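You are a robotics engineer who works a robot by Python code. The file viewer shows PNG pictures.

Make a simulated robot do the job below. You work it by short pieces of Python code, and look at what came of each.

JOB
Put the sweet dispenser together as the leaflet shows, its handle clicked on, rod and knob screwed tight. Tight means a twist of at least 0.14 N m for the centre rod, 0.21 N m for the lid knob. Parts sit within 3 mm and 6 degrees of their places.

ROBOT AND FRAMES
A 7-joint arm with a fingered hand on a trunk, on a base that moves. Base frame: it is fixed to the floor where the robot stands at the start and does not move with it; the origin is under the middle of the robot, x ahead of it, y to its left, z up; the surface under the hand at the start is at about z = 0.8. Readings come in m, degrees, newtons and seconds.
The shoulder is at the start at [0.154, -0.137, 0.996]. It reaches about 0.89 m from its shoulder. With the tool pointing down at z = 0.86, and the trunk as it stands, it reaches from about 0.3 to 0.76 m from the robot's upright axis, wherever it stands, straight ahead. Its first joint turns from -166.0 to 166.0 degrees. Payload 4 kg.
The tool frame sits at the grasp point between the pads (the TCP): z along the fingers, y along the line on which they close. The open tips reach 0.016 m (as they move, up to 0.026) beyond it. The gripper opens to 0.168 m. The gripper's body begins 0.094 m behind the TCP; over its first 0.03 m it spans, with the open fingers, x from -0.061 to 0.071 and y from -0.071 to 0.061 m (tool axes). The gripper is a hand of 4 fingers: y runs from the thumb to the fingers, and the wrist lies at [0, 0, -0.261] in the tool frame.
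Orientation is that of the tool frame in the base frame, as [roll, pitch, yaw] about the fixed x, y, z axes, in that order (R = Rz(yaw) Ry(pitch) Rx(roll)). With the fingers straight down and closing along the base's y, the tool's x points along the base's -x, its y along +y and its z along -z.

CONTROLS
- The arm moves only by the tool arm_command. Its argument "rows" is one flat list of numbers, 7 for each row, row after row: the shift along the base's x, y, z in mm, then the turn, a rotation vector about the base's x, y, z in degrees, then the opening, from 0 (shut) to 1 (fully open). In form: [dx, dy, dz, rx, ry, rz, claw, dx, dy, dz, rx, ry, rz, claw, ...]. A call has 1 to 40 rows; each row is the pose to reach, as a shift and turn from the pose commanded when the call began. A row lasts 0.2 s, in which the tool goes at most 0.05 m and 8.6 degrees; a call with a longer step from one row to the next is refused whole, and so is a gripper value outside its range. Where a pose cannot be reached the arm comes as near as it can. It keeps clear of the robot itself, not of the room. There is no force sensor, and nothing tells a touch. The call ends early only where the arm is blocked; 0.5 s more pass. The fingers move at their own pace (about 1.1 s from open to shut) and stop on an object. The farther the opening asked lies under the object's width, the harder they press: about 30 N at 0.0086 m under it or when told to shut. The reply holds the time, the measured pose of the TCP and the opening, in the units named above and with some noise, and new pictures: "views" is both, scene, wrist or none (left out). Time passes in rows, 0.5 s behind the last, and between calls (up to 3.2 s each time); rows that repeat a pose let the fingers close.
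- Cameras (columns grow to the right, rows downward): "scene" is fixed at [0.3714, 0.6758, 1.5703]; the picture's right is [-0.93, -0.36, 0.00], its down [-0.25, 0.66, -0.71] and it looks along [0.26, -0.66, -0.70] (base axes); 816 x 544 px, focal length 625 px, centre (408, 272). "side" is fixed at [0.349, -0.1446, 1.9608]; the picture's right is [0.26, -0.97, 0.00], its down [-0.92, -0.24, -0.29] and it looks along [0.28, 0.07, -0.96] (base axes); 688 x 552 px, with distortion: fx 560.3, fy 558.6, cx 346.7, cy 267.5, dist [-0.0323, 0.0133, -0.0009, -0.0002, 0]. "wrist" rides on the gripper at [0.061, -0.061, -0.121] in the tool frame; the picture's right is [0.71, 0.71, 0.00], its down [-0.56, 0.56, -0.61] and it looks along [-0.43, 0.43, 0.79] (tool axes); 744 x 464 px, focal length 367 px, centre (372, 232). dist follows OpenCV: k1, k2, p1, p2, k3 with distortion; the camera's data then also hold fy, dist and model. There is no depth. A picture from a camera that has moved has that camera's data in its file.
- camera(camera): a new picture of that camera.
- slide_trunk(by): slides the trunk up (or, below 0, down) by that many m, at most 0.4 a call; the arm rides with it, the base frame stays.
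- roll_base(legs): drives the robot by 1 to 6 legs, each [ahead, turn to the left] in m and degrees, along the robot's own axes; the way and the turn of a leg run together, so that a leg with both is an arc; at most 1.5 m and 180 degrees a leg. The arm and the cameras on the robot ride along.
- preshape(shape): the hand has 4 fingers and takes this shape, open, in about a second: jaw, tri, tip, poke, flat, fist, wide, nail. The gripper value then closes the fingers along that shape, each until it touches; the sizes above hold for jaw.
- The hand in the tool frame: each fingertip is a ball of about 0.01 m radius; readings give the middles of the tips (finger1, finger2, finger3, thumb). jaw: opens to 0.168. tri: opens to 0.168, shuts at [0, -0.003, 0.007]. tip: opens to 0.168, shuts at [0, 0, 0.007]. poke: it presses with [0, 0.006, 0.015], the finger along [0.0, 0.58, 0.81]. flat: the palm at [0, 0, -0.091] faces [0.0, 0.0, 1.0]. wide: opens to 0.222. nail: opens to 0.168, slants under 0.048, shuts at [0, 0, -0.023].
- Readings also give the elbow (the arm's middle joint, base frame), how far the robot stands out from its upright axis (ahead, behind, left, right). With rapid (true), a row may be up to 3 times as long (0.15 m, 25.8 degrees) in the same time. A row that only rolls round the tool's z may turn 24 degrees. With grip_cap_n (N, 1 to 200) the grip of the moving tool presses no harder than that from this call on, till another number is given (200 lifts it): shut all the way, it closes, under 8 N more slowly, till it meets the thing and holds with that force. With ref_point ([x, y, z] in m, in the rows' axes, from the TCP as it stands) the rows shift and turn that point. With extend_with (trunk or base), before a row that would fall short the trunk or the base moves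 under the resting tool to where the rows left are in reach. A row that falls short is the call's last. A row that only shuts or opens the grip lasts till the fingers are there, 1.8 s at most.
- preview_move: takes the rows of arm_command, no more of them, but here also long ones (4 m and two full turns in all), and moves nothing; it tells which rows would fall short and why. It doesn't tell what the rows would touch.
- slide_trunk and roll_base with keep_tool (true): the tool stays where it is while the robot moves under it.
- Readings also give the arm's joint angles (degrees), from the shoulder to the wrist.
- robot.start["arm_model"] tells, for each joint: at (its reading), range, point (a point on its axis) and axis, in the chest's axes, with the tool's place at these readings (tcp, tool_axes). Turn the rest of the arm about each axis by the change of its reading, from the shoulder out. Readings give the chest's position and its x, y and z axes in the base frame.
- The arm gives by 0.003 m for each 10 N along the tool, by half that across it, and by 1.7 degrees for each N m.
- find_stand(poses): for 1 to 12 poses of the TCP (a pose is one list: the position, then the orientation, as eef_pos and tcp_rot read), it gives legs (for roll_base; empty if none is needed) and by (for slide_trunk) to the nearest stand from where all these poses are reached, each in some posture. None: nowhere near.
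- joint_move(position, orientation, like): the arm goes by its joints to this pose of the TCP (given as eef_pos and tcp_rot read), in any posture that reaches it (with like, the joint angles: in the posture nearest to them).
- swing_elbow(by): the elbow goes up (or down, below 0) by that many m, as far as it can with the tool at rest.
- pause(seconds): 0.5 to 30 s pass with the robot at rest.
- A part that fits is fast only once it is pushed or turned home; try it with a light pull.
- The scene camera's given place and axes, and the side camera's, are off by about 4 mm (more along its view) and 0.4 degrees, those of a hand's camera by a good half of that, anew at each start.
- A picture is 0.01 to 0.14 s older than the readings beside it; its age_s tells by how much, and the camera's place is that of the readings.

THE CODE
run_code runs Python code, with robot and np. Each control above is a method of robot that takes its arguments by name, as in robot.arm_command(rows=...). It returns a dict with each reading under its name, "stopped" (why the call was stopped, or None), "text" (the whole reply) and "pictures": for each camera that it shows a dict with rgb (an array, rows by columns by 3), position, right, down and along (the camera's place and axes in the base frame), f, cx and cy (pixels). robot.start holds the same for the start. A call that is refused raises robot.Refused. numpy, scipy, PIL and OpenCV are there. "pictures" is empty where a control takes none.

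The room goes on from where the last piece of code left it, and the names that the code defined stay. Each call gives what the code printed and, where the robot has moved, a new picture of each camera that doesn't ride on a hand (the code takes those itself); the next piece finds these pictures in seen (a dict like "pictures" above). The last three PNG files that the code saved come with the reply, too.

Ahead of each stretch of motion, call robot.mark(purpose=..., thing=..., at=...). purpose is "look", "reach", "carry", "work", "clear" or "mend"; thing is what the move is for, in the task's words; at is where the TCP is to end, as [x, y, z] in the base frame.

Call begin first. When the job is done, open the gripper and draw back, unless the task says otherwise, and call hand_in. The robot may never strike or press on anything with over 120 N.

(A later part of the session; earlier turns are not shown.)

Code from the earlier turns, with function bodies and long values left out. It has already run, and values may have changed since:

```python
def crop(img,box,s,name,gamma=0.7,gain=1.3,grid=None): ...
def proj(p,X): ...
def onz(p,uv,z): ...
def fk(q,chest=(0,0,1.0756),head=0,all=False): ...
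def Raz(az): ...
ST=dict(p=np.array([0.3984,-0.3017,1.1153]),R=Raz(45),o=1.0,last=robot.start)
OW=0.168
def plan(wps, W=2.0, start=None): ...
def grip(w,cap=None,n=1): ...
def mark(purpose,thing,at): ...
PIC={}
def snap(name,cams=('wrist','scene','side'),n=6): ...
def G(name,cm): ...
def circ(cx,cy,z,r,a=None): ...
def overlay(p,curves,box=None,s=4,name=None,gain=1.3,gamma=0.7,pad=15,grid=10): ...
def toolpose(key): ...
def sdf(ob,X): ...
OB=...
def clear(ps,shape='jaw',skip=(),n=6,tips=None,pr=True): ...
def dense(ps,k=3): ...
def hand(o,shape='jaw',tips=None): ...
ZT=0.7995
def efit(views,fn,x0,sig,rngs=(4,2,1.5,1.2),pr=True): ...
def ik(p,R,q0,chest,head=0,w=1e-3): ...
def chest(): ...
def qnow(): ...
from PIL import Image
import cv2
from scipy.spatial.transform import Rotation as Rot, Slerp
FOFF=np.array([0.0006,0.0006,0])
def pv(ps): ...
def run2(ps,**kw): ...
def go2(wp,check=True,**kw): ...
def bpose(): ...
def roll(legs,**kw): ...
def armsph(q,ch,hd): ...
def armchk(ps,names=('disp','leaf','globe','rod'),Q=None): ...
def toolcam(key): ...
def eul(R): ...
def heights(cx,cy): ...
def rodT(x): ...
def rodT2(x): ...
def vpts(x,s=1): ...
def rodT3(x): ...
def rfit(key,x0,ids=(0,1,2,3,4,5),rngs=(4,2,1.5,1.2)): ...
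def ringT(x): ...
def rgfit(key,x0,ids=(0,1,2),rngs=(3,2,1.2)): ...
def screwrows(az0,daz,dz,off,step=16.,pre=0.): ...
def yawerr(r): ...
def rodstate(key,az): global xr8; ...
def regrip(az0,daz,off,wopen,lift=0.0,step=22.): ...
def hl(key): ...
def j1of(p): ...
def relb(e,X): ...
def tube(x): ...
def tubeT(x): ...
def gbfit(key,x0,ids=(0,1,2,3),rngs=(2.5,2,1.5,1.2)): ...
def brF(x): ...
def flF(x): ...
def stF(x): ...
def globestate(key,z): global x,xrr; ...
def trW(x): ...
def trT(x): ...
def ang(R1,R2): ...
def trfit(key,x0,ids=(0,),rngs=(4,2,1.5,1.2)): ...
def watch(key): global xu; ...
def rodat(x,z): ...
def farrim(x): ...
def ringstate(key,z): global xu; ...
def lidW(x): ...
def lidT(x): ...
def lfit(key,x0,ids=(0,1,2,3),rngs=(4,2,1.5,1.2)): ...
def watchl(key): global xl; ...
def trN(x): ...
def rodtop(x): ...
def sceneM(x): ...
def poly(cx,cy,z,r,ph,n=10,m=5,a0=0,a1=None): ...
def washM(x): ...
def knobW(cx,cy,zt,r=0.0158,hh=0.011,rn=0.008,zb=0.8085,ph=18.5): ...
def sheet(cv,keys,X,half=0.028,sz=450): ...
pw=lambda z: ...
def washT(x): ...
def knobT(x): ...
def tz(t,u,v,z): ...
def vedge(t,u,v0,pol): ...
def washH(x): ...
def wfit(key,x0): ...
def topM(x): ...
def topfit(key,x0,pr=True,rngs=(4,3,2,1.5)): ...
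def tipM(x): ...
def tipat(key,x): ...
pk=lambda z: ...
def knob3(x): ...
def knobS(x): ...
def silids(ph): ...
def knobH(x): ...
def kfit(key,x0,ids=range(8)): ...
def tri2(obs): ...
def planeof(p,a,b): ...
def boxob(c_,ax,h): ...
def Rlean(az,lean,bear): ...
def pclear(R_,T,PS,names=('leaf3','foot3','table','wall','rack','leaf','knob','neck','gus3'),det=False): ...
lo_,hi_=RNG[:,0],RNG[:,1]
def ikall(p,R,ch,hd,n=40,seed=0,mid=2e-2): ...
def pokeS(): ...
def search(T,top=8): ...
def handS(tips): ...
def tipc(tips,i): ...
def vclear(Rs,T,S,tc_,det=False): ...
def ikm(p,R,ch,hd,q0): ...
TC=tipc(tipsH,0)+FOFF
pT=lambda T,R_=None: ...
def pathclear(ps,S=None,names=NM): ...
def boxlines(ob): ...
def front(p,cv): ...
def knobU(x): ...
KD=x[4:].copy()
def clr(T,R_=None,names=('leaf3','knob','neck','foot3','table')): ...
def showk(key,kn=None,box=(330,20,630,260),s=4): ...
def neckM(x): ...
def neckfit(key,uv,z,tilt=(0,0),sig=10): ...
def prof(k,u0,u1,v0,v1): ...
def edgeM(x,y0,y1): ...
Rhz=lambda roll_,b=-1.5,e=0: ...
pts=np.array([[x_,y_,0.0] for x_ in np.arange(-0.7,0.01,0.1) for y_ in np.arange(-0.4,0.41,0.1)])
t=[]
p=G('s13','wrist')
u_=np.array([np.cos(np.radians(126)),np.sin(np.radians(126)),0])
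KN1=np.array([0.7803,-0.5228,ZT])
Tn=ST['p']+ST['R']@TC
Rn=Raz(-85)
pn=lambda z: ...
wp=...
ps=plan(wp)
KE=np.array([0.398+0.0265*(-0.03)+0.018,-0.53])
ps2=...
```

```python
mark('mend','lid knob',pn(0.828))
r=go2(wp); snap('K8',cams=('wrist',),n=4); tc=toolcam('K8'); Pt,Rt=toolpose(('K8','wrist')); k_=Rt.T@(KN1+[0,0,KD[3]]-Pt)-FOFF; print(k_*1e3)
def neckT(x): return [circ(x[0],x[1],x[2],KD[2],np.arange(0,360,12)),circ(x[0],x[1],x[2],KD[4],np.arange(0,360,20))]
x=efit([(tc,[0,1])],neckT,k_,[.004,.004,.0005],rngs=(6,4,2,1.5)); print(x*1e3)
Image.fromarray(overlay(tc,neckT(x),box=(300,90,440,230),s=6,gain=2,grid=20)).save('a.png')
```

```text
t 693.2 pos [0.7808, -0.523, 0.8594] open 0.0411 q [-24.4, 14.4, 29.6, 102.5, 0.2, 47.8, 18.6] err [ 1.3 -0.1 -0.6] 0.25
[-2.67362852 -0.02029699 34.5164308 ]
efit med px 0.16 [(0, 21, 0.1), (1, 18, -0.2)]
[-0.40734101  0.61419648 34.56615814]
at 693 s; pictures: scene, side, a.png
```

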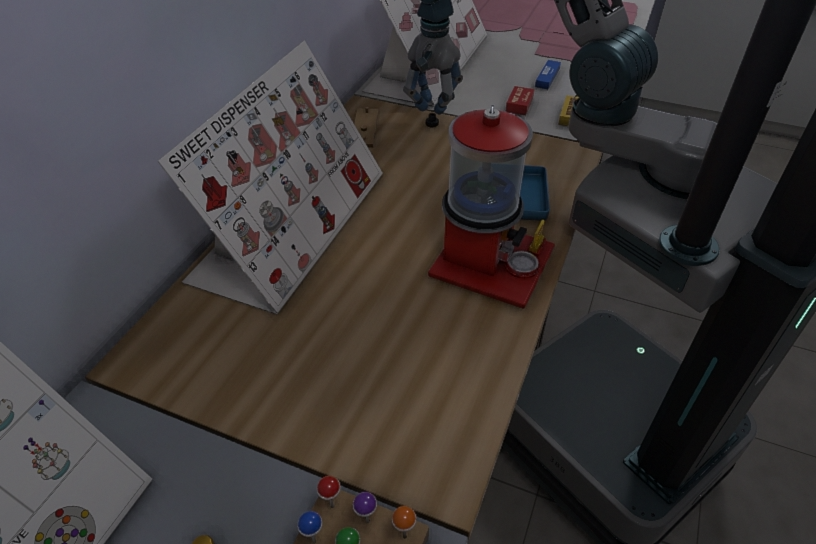

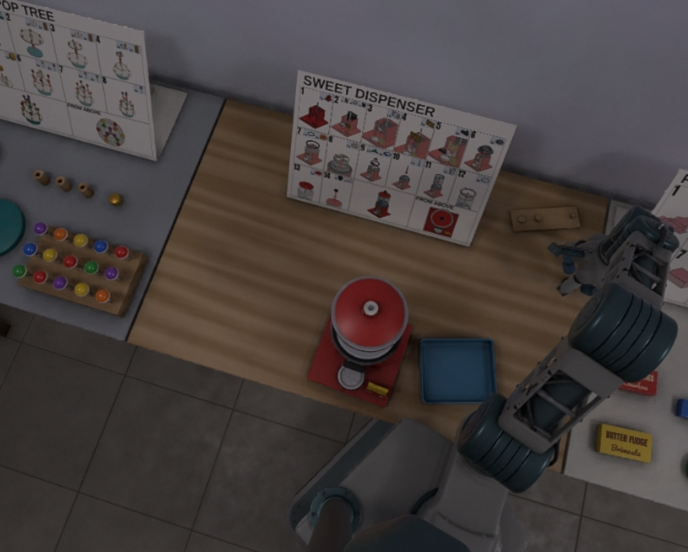

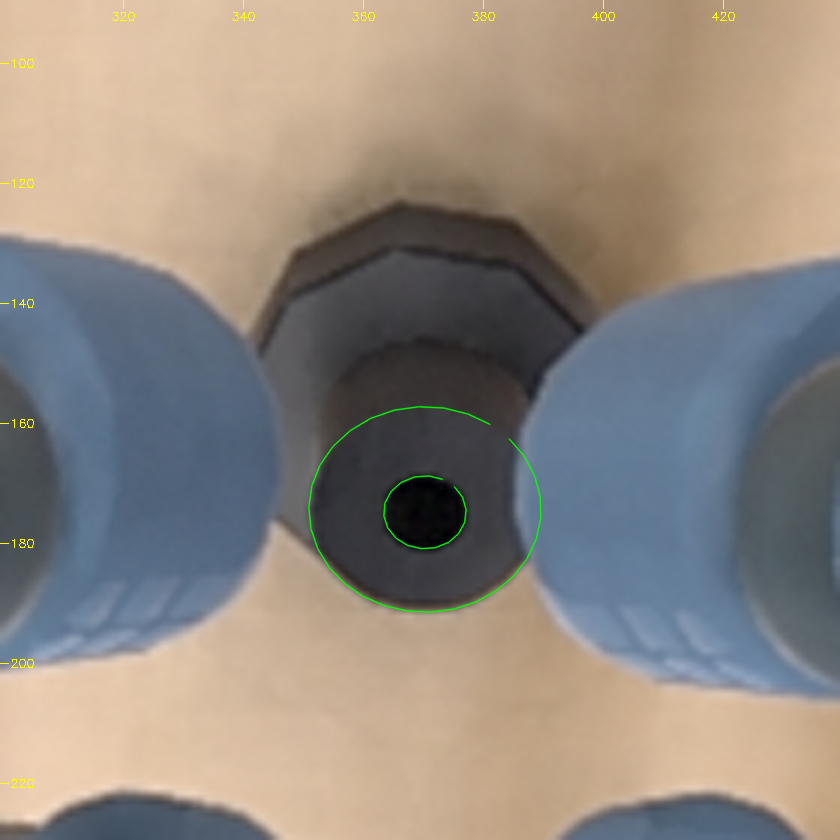

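```python
print(r['fingertips'],ST['o']*OW)
rr=robot.camera(camera='wrist'); print(rr['text'][:600])
Image.fromarray(np.hstack([crop(rr['pictures']['wrist']['rgb'],(220,80,520,320),3,None,gain=1.6,grid=20),crop(PIC['z1','wrist']['rgb'],(220,80,520,320),3,None,gain=1.6,grid=20)])).save('a.png')
```

```text
[[0.0234, -0.0005, 0.0036], [0.0, 0.0221, 0.0032], [-0.0232, 0.0, 0.0037], [0.0, -0.025, 0.0039]] 0.04
taken
at 693 s; pictures: a.png
```

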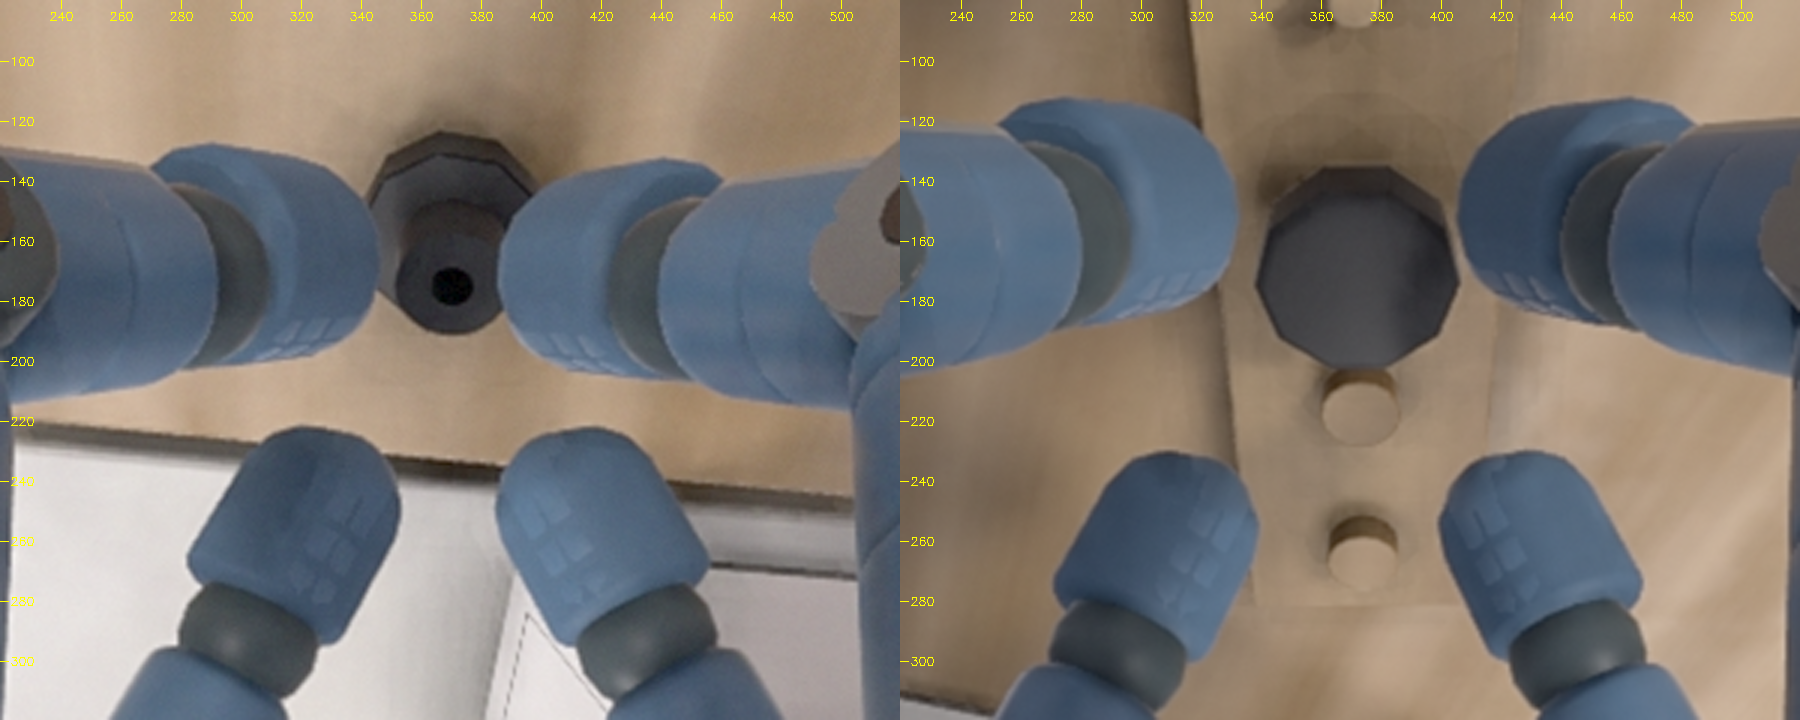

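```python
p_=ST['p']+ST['R']@np.array([x[0],x[1],0]); dz=x[2]-0.0022
r=go2([(p_+[0,0,-0.004],None,0.05,0.05),(p_+[0,0,-dz],None,0.05,0.15)]); print(r['fingertips'])
snap('K9',cams=('wrist',),n=4); tc=toolcam('K9')
x=efit([(tc,[0,1])],neckT,[0,0,0.0022],[.003,.003,.001],rngs=(4,2,1.5)); print(x*1e3)
Image.fromarray(overlay(tc,neckT(x),box=(280,120,460,280),s=5,gain=2,grid=20)).save('a.png')
```

```text
t 695.4 pos [0.7801, -0.524, 0.8262] open 0.0504 q [-24.2, 14.3, 34.0, 103.0, 0.2, 42.9, 18.6] err [ 0.4 -0.4 -1.4] 0.25
[[0.0332, -0.0001, 0.0059], [0.0001, 0.0342, 0.0072], [-0.0336, 0.0005, 0.0067], [-0.0004, -0.0349, 0.007]]
efit med px 0.14 [(0, 27, 0.1), (1, 18, -0.2)]
[ 0.16168473 -0.21130757  2.02858476]
at 695 s; pictures: scene, side, a.png
```

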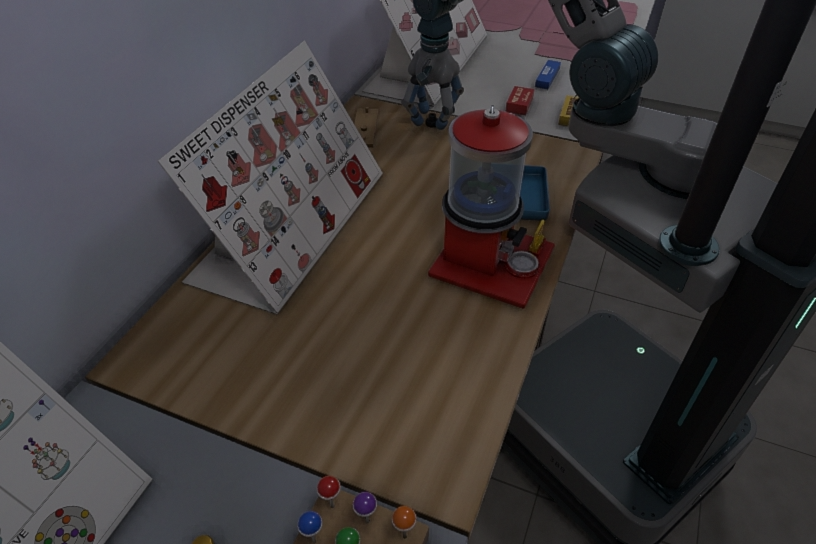

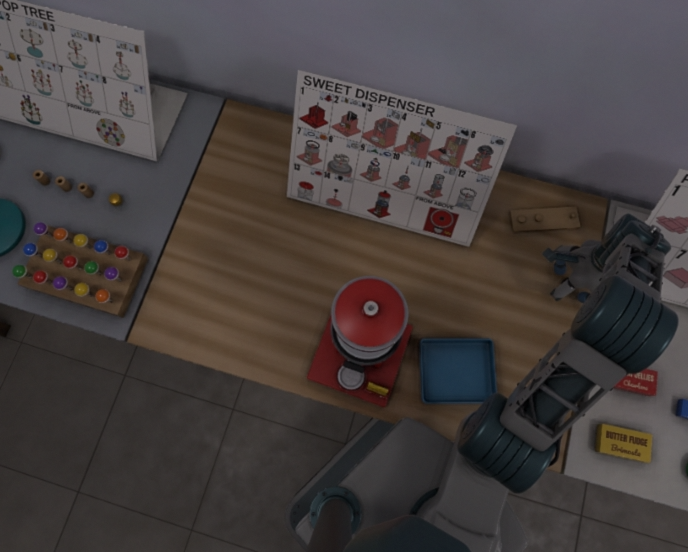

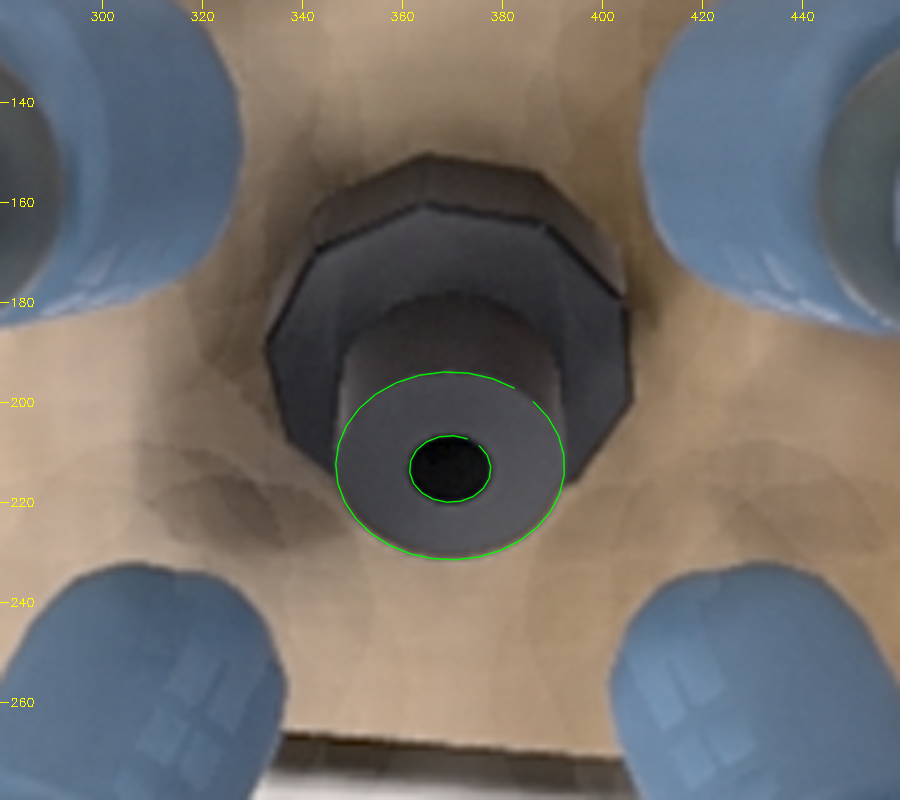

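```python
p_=ST['p']+[0,0,0.0008]
r=run2([(p_,ST['R'],ST['o']),(p_,ST['R'],0.0),(p_,ST['R'],0.0),(p_,ST['R'],0.0)],grip_cap_n=20); print(r['fingertips'])
zgr=ST['p'][2]
snap('K10',cams=('wrist',),n=3)
r=go2([(ST['p']+[0,0,0.010],None,None,0.1)]); print(r['fingertips'])
snap('K11',cams=('wrist','scene'),n=3)
def nfit(key,x0):
    tc=toolcam(key); x=efit([(tc,[1])],neckT,x0,[.001,.001,.001],rngs=(3,2,1.5),pr=False); uv=proj(tc,x[None])[0]; print(key,'hole',(x*1e3).round(1),uv.round(1)); return x,overlay(tc,neckT(x),box=(300,130,440,270),s=5,gain=2,grid=20)
xn,a_=nfit('K10',[0,0,0.003]); xn,b_=nfit('K11',xn); Image.fromarray(np.hstack([a_,b_])).save('a.png')
```

```text
t 697.9 pos [0.782, -0.5252, 0.8286] open 0.0145 q [-24.3, 14.3, 33.8, 103.2, 0.2, 42.9, 18.7] err [ 2.3 -1.6  0.2] 0.25
[[0.0166, -0.0001, 0.006], [0.0002, 0.0158, 0.0064], [-0.0141, 0.0003, 0.0058], [0.0003, -0.0148, 0.0061]]
t 699.4 pos [0.7804, -0.5258, 0.8382] open 0.0144 q [-24.2, 14.2, 32.5, 102.8, 0.2, 44.6, 18.6] err [ 0.7 -2.2 -0.2] 0.25
[[0.0166, -0.0001, 0.006], [0.0002, 0.0158, 0.0064], [-0.0141, 0.0003, 0.0058], [0.0003, -0.0148, 0.0061]]
K10 hole [0.3 1.3 2.2] [372.5 215.2]
K11 hole [0.4 1.3 2.1] [372.6 215.2]
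at 699 s; pictures: scene, side, a.png
```

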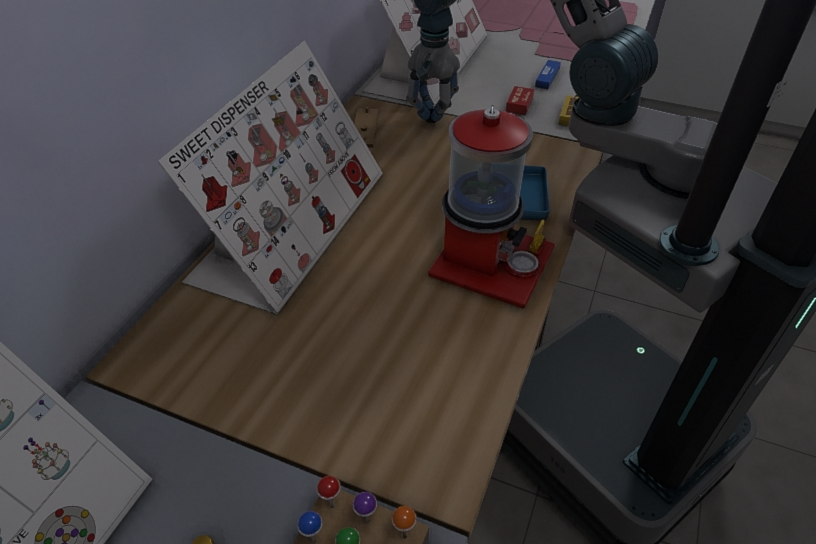

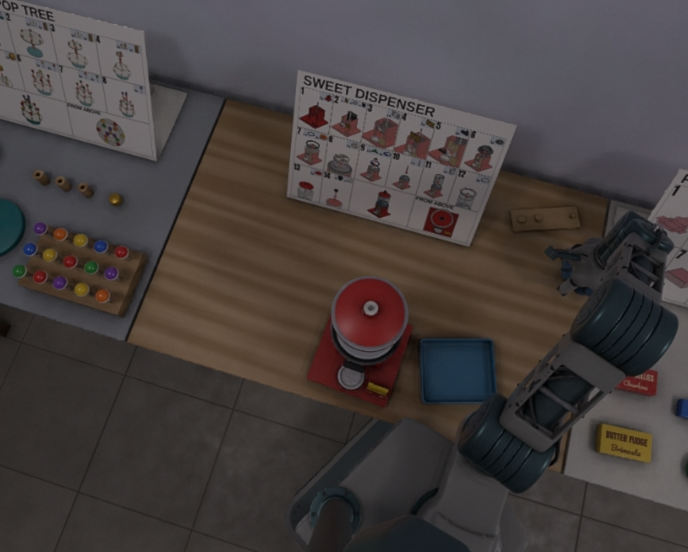

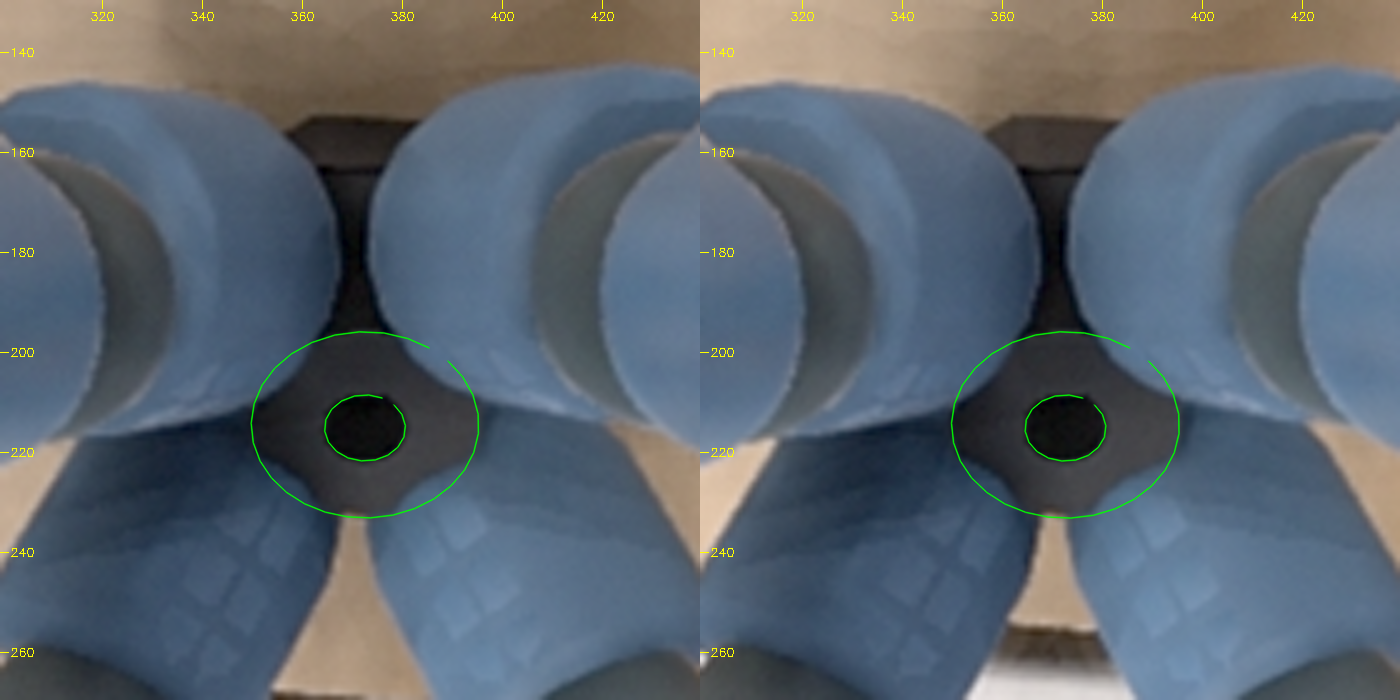

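```python
t9=toolcam('K9')
P_=np.array([onz(t9,uv,0.017) for uv in [(364.5,160),(389,164.5),(404.5,179.5),(342.5,169.5),(333.5,189)]]); an=np.degrees(np.arctan2(P_[:,1]+0.0002,P_[:,0]-0.0002)); print(an.round(1),(an%36).round(1),np.hypot(P_[:,0],P_[:,1]).round(4))
pht=np.median(an%36); v=ST['R']@[np.cos(np.radians(pht)),np.sin(np.radians(pht)),0]; phb=np.degrees(np.arctan2(v[1],v[0]))%36; print('corner bearing',phb)
dyaw=((88.5-18-phb)+18)%36-18; print(dyaw)
Re=Raz(-85+dyaw); offn=np.array([0.0005,0.0008,0])+FOFF
KE=np.array([0.398+0.0265*(-0.025)+0.023,-0.525])
mark('mend','lid knob',[KE[0],KE[1],zgr])
wp=[(np.r_[0.46,KE[1],zgr+0.010]-Re@offn,Re,None,0.25)]
ps=plan(wp); print(len(ps)); r=go2(wp); print(r['fingertips'])
snap('K12',n=3); xn,a_=nfit('K12',xn)
p=G('K12','wrist'); Image.fromarray(overlay(p,edgeM([0.398,0.0265],-0.62,-0.43),box=(0,0,744,464),s=1.6,gain=1.6,grid=40)).save('a.png')
```

```text
[ -52.8  -15.3   20.1  -89.7 -127.5] [19.2 20.7 20.1 18.3 16.5] [0.0159 0.0158 0.016  0.016  0.0155]
corner bearing 30.76199284554758
3.7380071544524185
32
t 706.3 pos [0.4603, -0.5268, 0.8384] open 0.0144 q [-47.6, 92.1, 3.9, 147.8, -0.1, 28.3, -39.3] err [ 2.1 -1.7 -0. ] 0.11
[[0.0166, -0.0001, 0.006], [0.0002, 0.0158, 0.0064], [-0.0141, 0.0003, 0.0058], [0.0003, -0.0148, 0.0061]]
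K12 hole [0.3 1.3 1.9] [372.4 215.6]
at 706 s; pictures: scene, side, a.png
```

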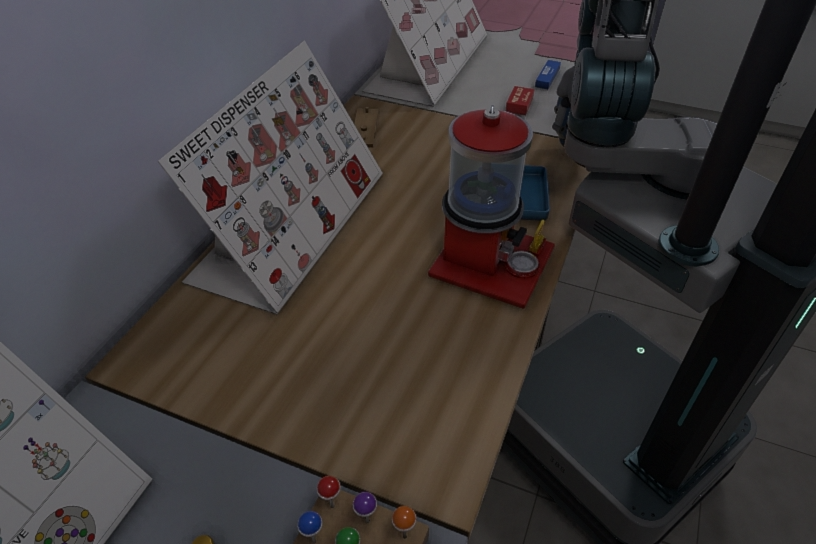

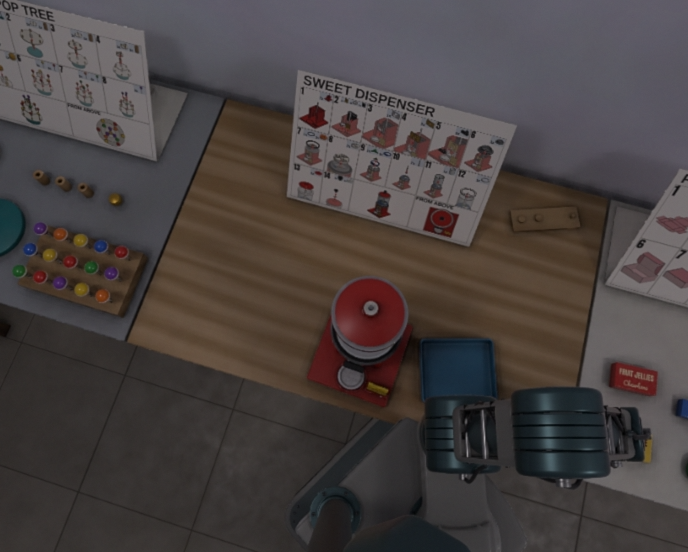

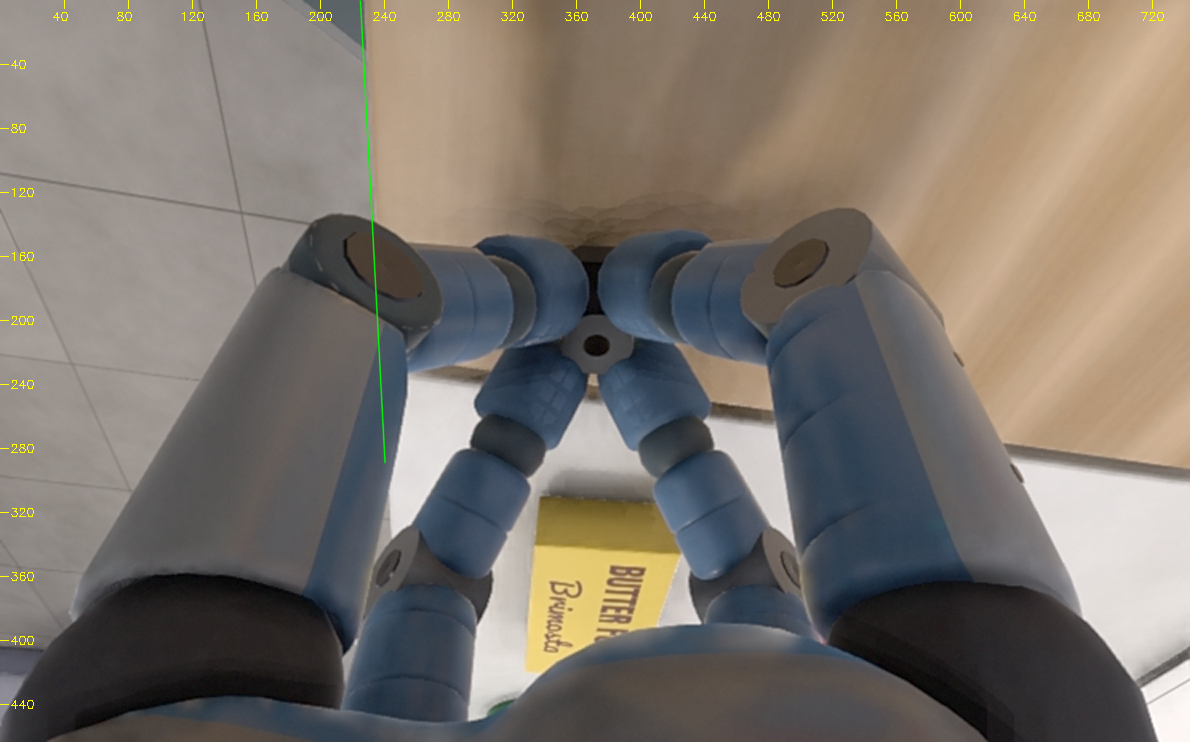

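```python
pe=np.r_[KE,zgr]-Re@offn-[0.001,0,0]
wp=[(pe+[0,0,0.009],None,None,0.2),(pe+[0,0,-0.0003],None,None,0.08)]
ps=plan(wp); print(pv(ps)[:200]); r=go2(wp); print(r['fingertips'])
snap('K13',cams=('wrist',),n=3); xn,a_=nfit('K13',xn)
p=G('K13','wrist'); Image.fromarray(overlay(p,edgeM([0.398,0.0265],-0.62,-0.43),box=(150,0,600,300),s=2.4,gain=1.6,grid=40)).save('a.png')
```

```text
every row is in reach
fingertips at the last pose, as now bent (base frame): [[0.429, -0.512, 0.821], [0.431, -0.536, 0.821], [0.41, -0.538, 0.821], [0.406, -0.517, 0.821]]
t 708.7 pos [0.4189, -0.5263, 0.8282] open 0.0144 q [-64.7, 115.8, 12.8, 138.8, -0.1, 28.3, -46.0] err [ 1.3 -1.2  0.1] 0.11
[[0.0166, -0.0001, 0.006], [0.0002, 0.0158, 0.0064], [-0.0141, 0.0003, 0.0058], [0.0003, -0.0148, 0.0061]]
K13 hole [0.3 1.2 1.8] [372.4 215.7]
at 709 s; pictures: scene, side, a.png
```

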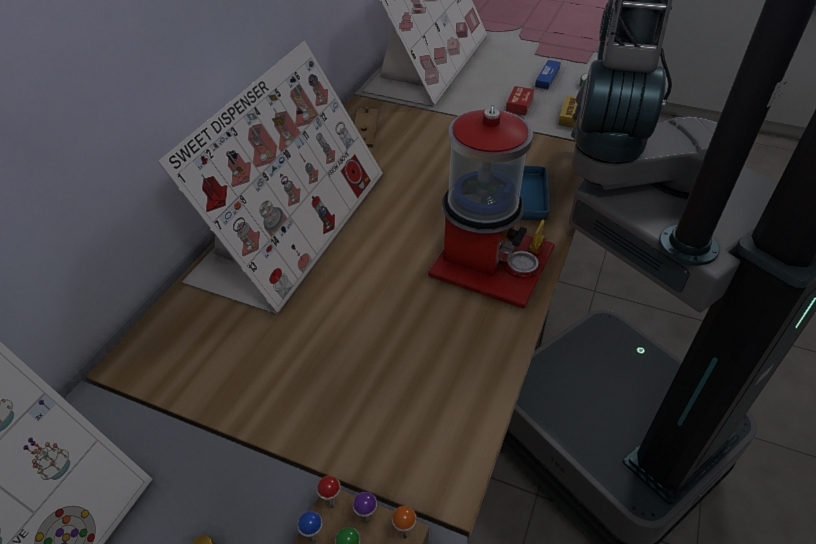

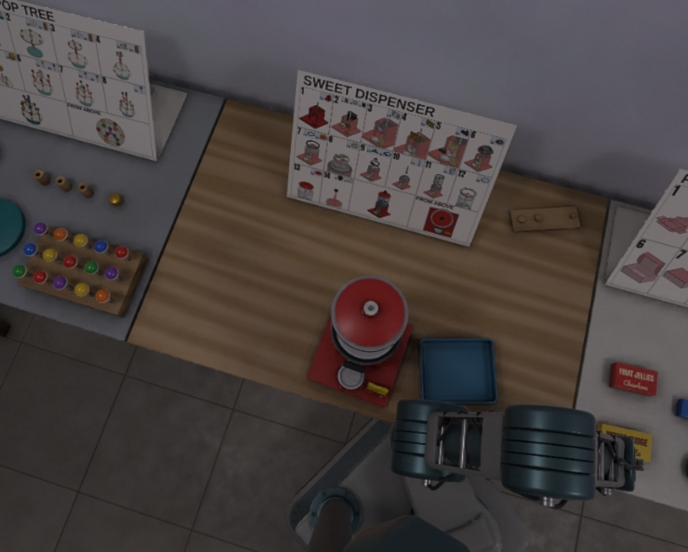

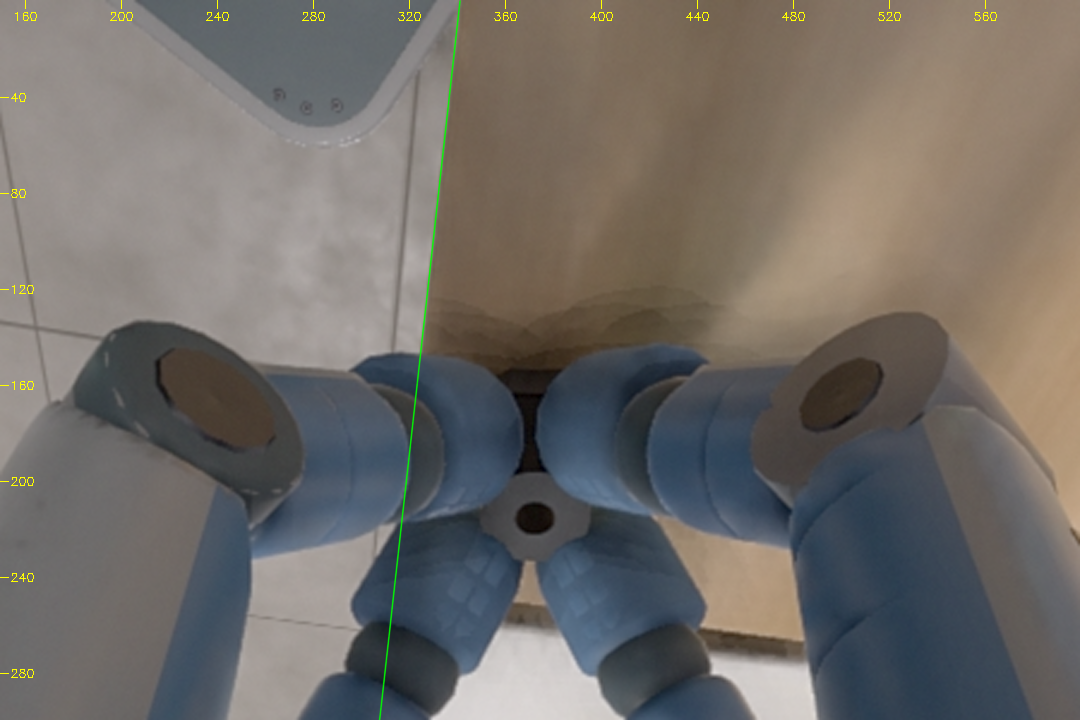

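```python
r=grip(0.05)
r=go2([(ST['p']+[0,0,0.04],None,0.05,0.3)]); print(r['fingertips'])
snap('K14',n=4); p=G('K14','wrist')
uv=proj(p,np.array([[0.420,-0.5255,ZT+KD[3]]]))[0]; x,im=neckfit('K14',uv,ZT+KD[3],(0,0),sig=0.2)
xe=efit([(p,[0])],lambda x:edgeM(x,-0.51,-0.44),[0.398,0.0265],[.01,.0001],rngs=(6,4,2,1.5)); print(xe, 'd',x[0]-xe[0]-0.0265*(x[1]+0.5))
KN2=np.r_[onz(p,proj(p,x[None,:3])[0],ZT+KD[3])[:2],ZT]; print(KN2)
Image.fromarray(overlay(p,edgeM(xe,-0.62,-0.43)+neckM(x),box=(250,60,500,280),s=4,gain=1.6,grid=20)).save('a.png')
```

```text
t 709.9 pos [0.419, -0.5263, 0.8281] rot [179.9, 0.0, 53.7] open 0.0517 q [-64.7, 115.8, 12.8, 138.8, -0.1, 28.3, -46.0] stopped None err mm [ 1.4 -1.2 -0. ] deg 0.11
tips [[0.0347, -0.0002, 0.0076], [0.0001, 0.0355, 0.0073], [-0.0346, -0.0004, 0.0055], [-0.0001, -0.0349, 0.0062]]
t 711.6 pos [0.4192, -0.5246, 0.8671] open 0.0508 q [-64.8, 115.8, 4.8, 137.9, -0.1, 37.2, -45.9] err [ 1.6  0.5 -1. ] 0.15
[[0.0339, 0.0, 0.0068], [0.0004, 0.0335, 0.0066], [-0.0337, 0.0006, 0.0077], [-0.0001, -0.0349, 0.0062]]
efit med px 0.08 [(0, 27, -0.0), (1, 18, -0.0)]
K14 neck top [ 0.4182 -0.5253  0.8236] tilt [ 0. -0.] head base [ 0.4182 -0.5253  0.7976]
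efit med px 0.12 [(0, 17, -0.0)]
[0.39685845 0.02650031] d 0.02201910838702895
[ 0.41805453 -0.52427873  0.7995    ]
at 712 s; pictures: scene, side, a.png
```

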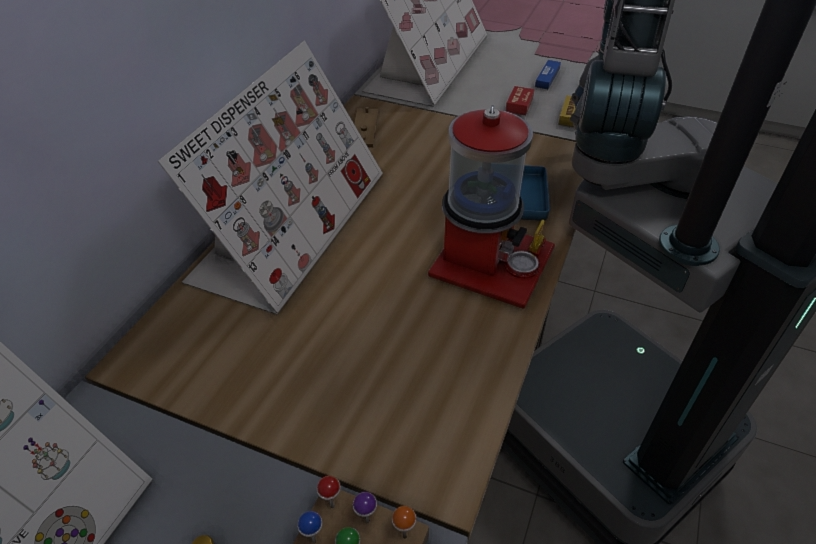

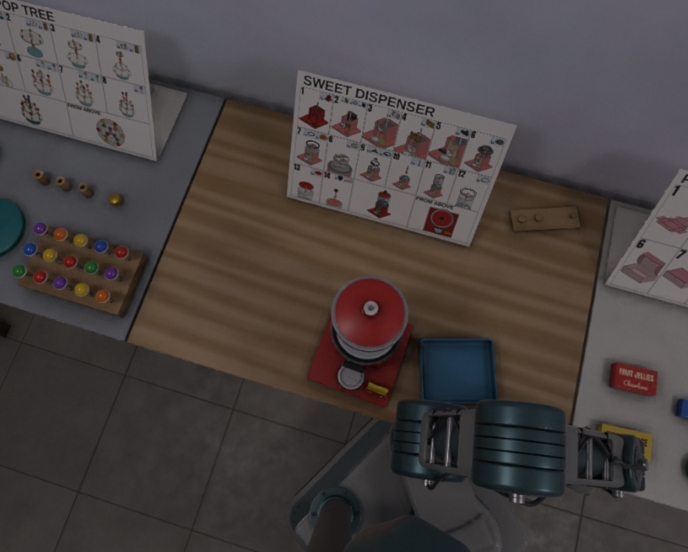

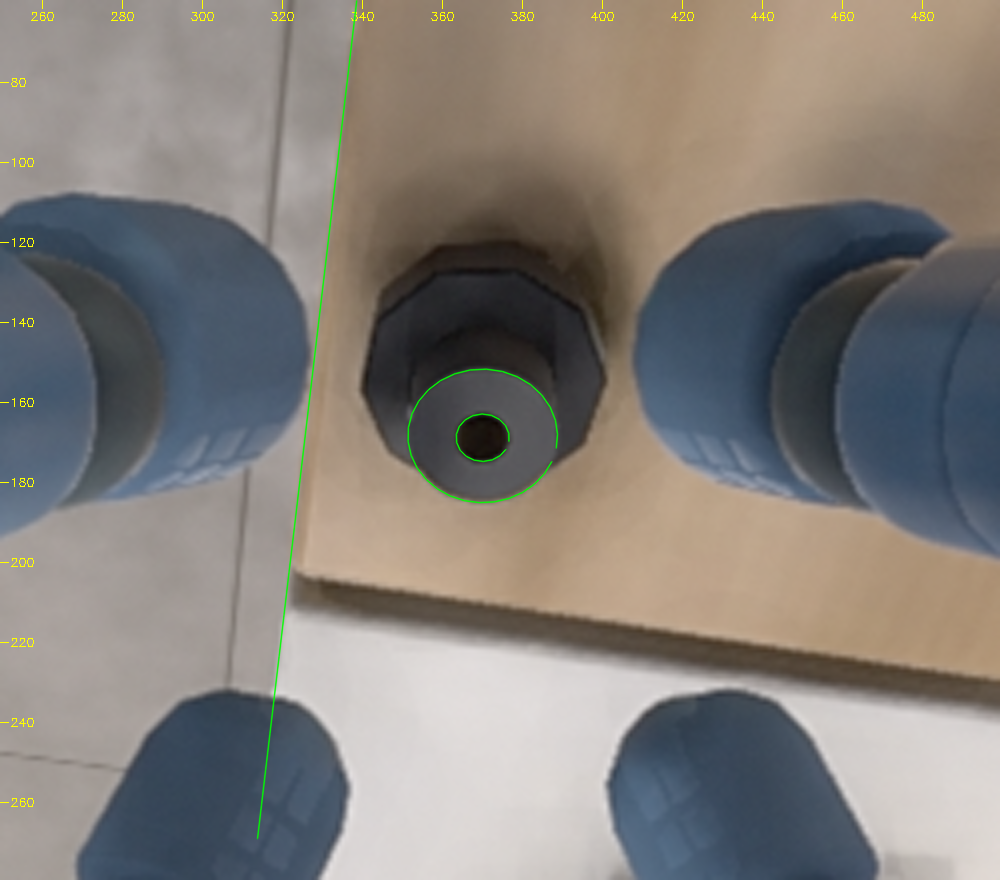

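```python
b0=bpose(); hdg=np.radians(b0[2]); q_now=np.array(qnow(),float)
pG=np.array([KN2[0]-0.007,KN2[1],0.8115])
print(np.round(Rlean(-136.5,90,178.5)-Rhz(0),3).any())
for back in (0.5,0.55,0.6,0.65,0.7):
    d_=-back*np.array([np.cos(hdg),np.sin(hdg),0]); ch_=chest()[0]+d_
    st_=dict(p=ST['p']+d_,R=ST['R'],o=0.3)
    ps=plan([([0.15,-0.42,0.86],Rlean(-115,45,165),None,1),(pG-[0.08,0,0],Rhz(0),None,1),(pG,None,None,1),(pG+[-0.018,0,0.02],None,None,1),(None,Rhz(-90),None,1),(None,Rhz(-179),None,1)],start=st_)
    q=q_now.copy(); Q=[]
    for p_,R_,o_ in ps: q,e=ikm(p_,R_,ch_,b0[2],q); Q.append(np.r_[q,e])
    Q=np.array(Q); print(back,ch_.round(3),'err',Q[:,7].max().round(1),'marg',np.minimum(Q[:,:7]-lo_,hi_-Q[:,:7]).min(0).round(0),'end',Q[-1,:7].round(0))
```

```text
False
0.5 [-0.235 -0.069  1.076] err 6.3 marg [88. 16.  5. 12.  0. 77. 44.] end [  76.  -64.   97.   43.  -55.  -35. -128.]
0.55 [-0.277 -0.043  1.076] err 0.0 marg [82. 16. 17. 13. 10. 77. 44.] end [  58.  -43.   99.   40.  -56.  -33. -128.]
0.6 [-0.32  -0.017  1.076] err 0.0 marg [89. 16.  5. 12. 20. 77. 47.] end [  29.   -7.  105.   28.  -60.  -25. -125.]
0.65 [-0.363  0.009  1.076] err 20.7 marg [96. 17.  5. 10. 22. 77. 59.] end [  21.   -1.  109.   12.  -50.  -19. -113.]
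0.7 [-0.406  0.035  1.076] err 45.9 marg [96. 17.  8. 11. 28. 77. 65.] end [  17.   -1.  106.   13.  -39.  -18. -107.]
at 712 s; pictures: none, as the robot has not moved
```

```python
def arc(b,ahead,turn):
    h=np.radians(b[2]); t=np.radians(turn); L=ahead*(np.sin(t/2)/(t/2) if abs(t)>1e-6 else 1); return np.array([b[0]+L*np.cos(h+t/2),b[1]+L*np.sin(h+t/2),b[2]+turn])
for back,turn in ((0.55,25),(0.55,40),(0.6,40),(0.6,50),(0.62,60)):
    b1=arc(b0,-back,turn); Rz_=Rot.from_euler('z',turn,degrees=True).as_matrix(); ch_=np.r_[b1[:2],1.0745]
    st_=dict(p=Rz_@(ST['p']-np.r_[b0[:2],0])+np.r_[b1[:2],0],R=Rz_@ST['R'],o=0.3)
    ps=plan([([0.17,-0.44,0.86],Rlean(-100,50,170),None,1),(pG-[0.08,0,0],Rhz(0),None,1),(pG,None,None,1),(pG+[-0.018,0,0.02],None,None,1),(None,Rhz(-90),None,1),(None,Rhz(-179),None,1)],start=st_)
    q=q_now.copy(); Q=[]
    for p_,R_,o_ in ps: q,e=ikm(p_,R_,ch_,b1[2],q); Q.append(np.r_[q,e])
    Q=np.array(Q); Q2=[]; q=q_now.copy()
    for p_,R_,o_ in ps: q,e=ik(p_,R_,q,ch_,b1[2]); Q2.append(np.r_[q,e])
    Q2=np.array(Q2)
    print(back,turn,b1.round(3),st_['p'].round(2),'err',Q[:,7].max().round(1),'marg',np.minimum(Q[:,:7]-lo_,hi_-Q[:,:7]).min(0).round(0),'end',Q[-1,:7].round(0),'| min-move',Q2[:,7].max(),Q2[-1,:7].round(0))
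```

```text
0.55 25 [-0.325 -0.152 -6.2  ] [-0.04 -0.24  0.87] err 0.0 marg [96. 16. 16. 13.  4. 77. 36.] end [  -9.   70.  102.   37.  -74.  -18. -136.] | min-move 0.0 [ -14.   75.  116.    5.  -69.  -12. -118.]
0.55 40 [-0.337 -0.223  8.8  ] [-0.04 -0.23  0.87] err 0.0 marg [96. 14. 16. 12.  6. 77. 37.] end [ -10.   82.  102.   37.  -71.  -20. -135.] | min-move 0.0 [ -15.   87.  114.   10.  -66.  -15. -120.]
0.6 40 [-0.385 -0.213  8.8  ] [-0.08 -0.22  0.87] err 0.0 marg [78. 16. 18. 13. 10. 65. 53.] end [  86.  -52.   91.   54.  -38.  -48. -119.] | min-move 0.0 [  -3.   69.  117.    2.  -60.  -16. -114.]
0.6 50 [-0.386 -0.265 18.8  ] [-0.09 -0.22  0.87] err 0.0 marg [96. 15. 18. 12. 12. 77. 39.] end [   2.   72.  100.   41.  -65.  -27. -133.] | min-move 0.0 [  -5.   79.  116.    5.  -58.  -17. -114.]
0.62 60 [-0.4   -0.315 28.8  ] [-0.12 -0.22  0.87] err 0.0 marg [96. 14. 19. 12. 15. 77. 40.] end [   5.   74.   98.   43.  -62.  -30. -132.] | min-move 0.0 [  -3.   82.  115.    6.  -53.  -20. -113.]
at 712 s; pictures: none, as the robot has not moved
```

```python
for legs in ([[-0.2,50],[-0.36,0]],[[-0.2,50],[-0.42,0]],[[-0.2,60],[-0.42,0]],[[-0.2,55],[-0.47,0]]):
    b1=b0.copy()
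    for l in legs: b1=arc(b1,*l)
    Rz_=Rot.from_euler('z',b1[2]-b0[2],degrees=True).as_matrix(); ch_=np.r_[b1[:2],1.0745]
    st_=dict(p=Rz_@(ST['p']-np.r_[b0[:2],0])+np.r_[b1[:2],0],R=Rz_@ST['R'],o=0.3)
    ps=plan([([0.17,-0.48,0.86],Rlean(-90,50,175),None,1),(pG-[0.08,0,0],Rhz(0),None,1),(pG,None,None,1),(pG+[-0.018,0,0.02],None,None,1),(None,Rhz(-90),None,1),(None,Rhz(-179),None,1)],start=st_)
    q=q_now.copy(); Q=[]
    for p_,R_,o_ in ps: q,e=ikm(p_,R_,ch_,b1[2],q); Q.append(np.r_[q,e])
    Q=np.array(Q); Q2=[]; q=q_now.copy()
    for p_,R_,o_ in ps: q,e=ik(p_,R_,q,ch_,b1[2]); Q2.append(np.r_[q,e])
    Q2=np.array(Q2)
    print(legs,b1.round(3),st_['p'].round(2),'err',Q[:,7].max().round(1),'marg',np.minimum(Q[:,:7]-lo_,hi_-Q[:,:7]).min(0).round(0),'end',Q[-1,:7].round(0),'| min-move',Q2[:,7].max(),Q2[-1,:7].round(0))
# clearance of the riding arm and hand on the first leg
best={}
for t in np.linspace(0,1,21):
    b=arc(b0,-0.2*t,55*t); A_=armsph(q_now,np.r_[b[:2],1.0745],b[2]); P_,R_=fk(q_now,np.r_[b[:2],1.0745],b[2]); Hs=hand(0.05); X=np.vstack([A_,np.c_[P_+Hs[:,:3]@R_.T,Hs[:,3]]])
    for n in ('tray','sign','handle','globe','hopper','table','dish'): best[n]=min(best.get(n,1),(sdf(OB[n],X[:,:3])-X[:,3]).min())
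    best['neck']=min(best.get('neck',1),(sdf(('cyl',KN2[0],KN2[1],ZT,ZT+0.026,0.016),X[:,:3])-X[:,3]).min())
print({k:round(v*1e3) for k,v in best.items()})
```

```text
[[-0.2, 50], [-0.36, 0]] [-0.342 -0.422 18.8  ] [-0.05 -0.38  0.87] err 0.0 marg [96. 10. 22. 11. 10. 77. 37.] end [ -44.  109.   95.   52.  -61.  -36. -135.] | min-move 0.0 [ -55.  118.  101.   34.  -52.  -32. -123.]
[[-0.2, 50], [-0.42, 0]] [-0.399 -0.442 18.8  ] [-0.1  -0.4   0.87] err 0.0 marg [96. 15. 23. 13. 17. 71. 42.] end [ -35.   93.   94.   51.  -53.  -40. -130.] | min-move 0.0 [ -46.  102.  103.   28.  -44.  -32. -117.]
[[-0.2, 60], [-0.42, 0]] [-0.367 -0.526 28.8  ] [-0.08 -0.43  0.87] err 0.0 marg [95. 12. 26. 12. 17. 64. 41.] end [ -41.  101.   90.   60.  -50.  -48. -131.] | min-move 0.0 [ -57.  114.   99.   36.  -36.  -39. -113.]
[[-0.2, 55], [-0.47, 0]] [-0.431 -0.505 23.8  ] [-0.14 -0.43  0.87] err 0.0 marg [96. 16. 26. 13. 24. 60. 47.] end [ -27.   81.   91.   57.  -45.  -48. -125.] | min-move 0.0 [ -42.   94.  102.   29.  -34.  -36. -110.]
{'tray': 58, 'sign': 80, 'handle': 109, 'globe': 68, 'hopper': 98, 'table': 49, 'dish': 131, 'neck': 24}
at 712 s; pictures: none, as the robot has not moved
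```

```python
print(onz(G('j3','wrist'),(92,259),0).round(2),onz(G('z5','wrist'),(682,203),0).round(2))
mark('mend','lid knob',pG)
r=roll([[-0.2,55],[-0.44,0]])
print(r['chest position'],r['stands out'])
```

```text
[-0.39  1.14  0.  ] [-0.86  0.26  0.  ]
t 716.8 None base [-0.3957, -0.4873, 23.4] tcp [-0.1018, -0.416, 0.8663] [179.9, 0.1, 108.1] q [-64.7, 115.7, 4.9, 137.8, -0.1, 37.2, -45.9] open 0.0508
[-0.3947, -0.4865, 1.0756] [0.376, 0.26, 0.267, 0.267]
at 717 s; pictures: scene, side
```

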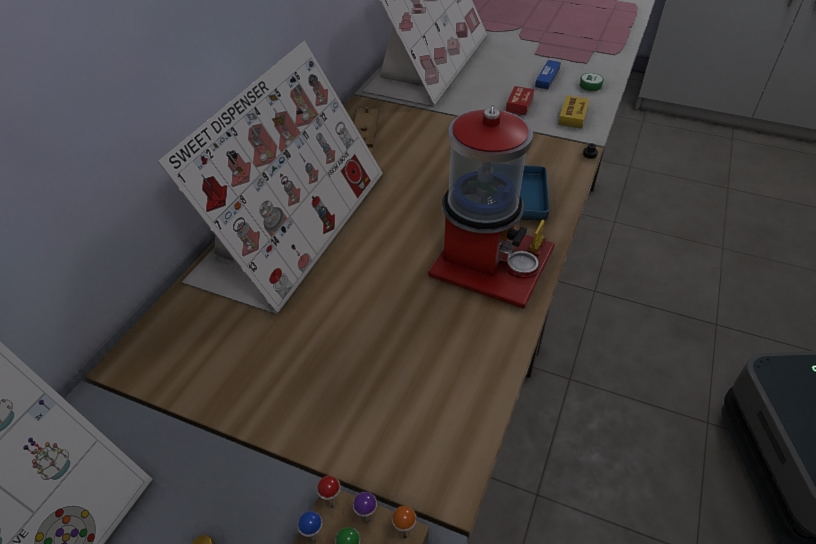

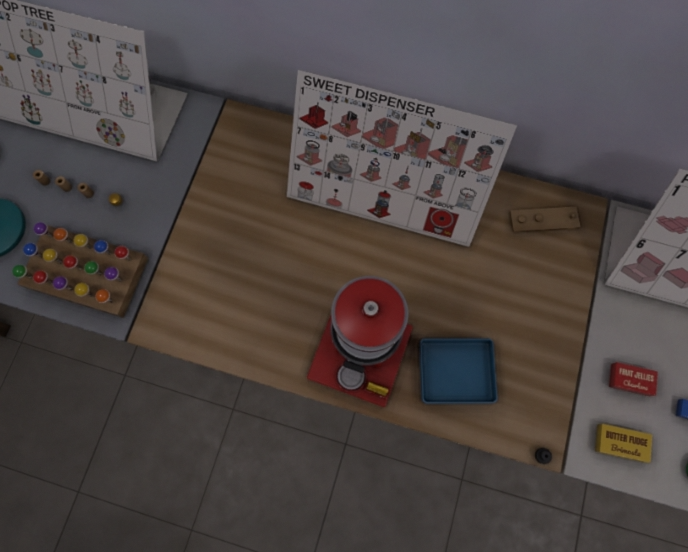

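```python
R0=Rhz(0); pA=np.array([0.345,KN2[1]-0.002,0.8165])
wp=[([0.06,-0.46,0.87],Rlean(-65,28,178),0.05,1),([0.22,-0.505,0.845],Rlean(-110,65,178.5),0.05,1),(pA,R0,0.05,0.8)]
ps=plan(wp); ps2=plan(wp+[(pG,None,None,1),(pG+[-0.018,0,0.02],None,None,1)]); print(len(ps),pv(ps2)[:300]); armchk(ps2,names=('table','disp'))
r=go2(wp)
if r and not r['stopped']:
    r=robot.preshape(shape='tip'); ST['last']=r; ST['o']=1.0; print(r['text'][:500])
    snap('K15')
    p=G('K15','wrist'); kc=[circ(*KN2,0.0158),circ(KN2[0],KN2[1],ZT+KD[3],KD[2])]
    Image.fromarray(overlay(p,kc+edgeM([0.397,0.0265],-0.7,-0.45),box=(0,0,744,464),s=1.8,gain=1.6,grid=40)).save('a.png')
```

```text
20 every row is in reach
fingertips at the last pose, as now bent (base frame): [[0.401, -0.527, 0.866], [0.4, -0.561, 0.832], [0.401, -0.527, 0.798], [0.4, -0.492, 0.832]]
arm: {'table': (191, 21, 15), 'disp': (433, 21, 15)} ik err 0.0 margin [100.  18.  27.   9.  13.  64. 128.] end [-19.  78.  88.  72. -63. -51.  33.]
t 721.4 pos [0.3468, -0.5288, 0.8169] open 0.0506 q [-27.0, 91.9, 90.9, 72.7, -71.8, -47.1, 24.5] err [ 1.8 -2.5  0.4] 0.22
clock: 722.3
eef_pos: [0.3456, -0.5279, 0.8169]
tcp_rot: [-88.7, -89.8, -92.7]
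opening: 0.1676
shape: tip
fingertips: [[0.1193, -0.0003, -0.009], [0.0003, 0.0922, 0.0074], [-0.121, -0.0003, -0.0101], [0.0, -0.0927, 0.0074]]
joint angles: [-27.0, 91.9, 90.9, 72.8, -71.7, -47.1, 24.4]
elbow: [-0.0381, -0.5079, 1.0359]
trunk travel left (down, up): [-0.559, 0.031]
robot x, y, heading: [-0.3957, -0.4873, 23.4]
stands out: [0.719, 0.26, 0.267, 0.431]
chest position: [-0.3928, -0.4863, 1.0739]
chest a
at 722 s; pictures: scene, side, a.png
```

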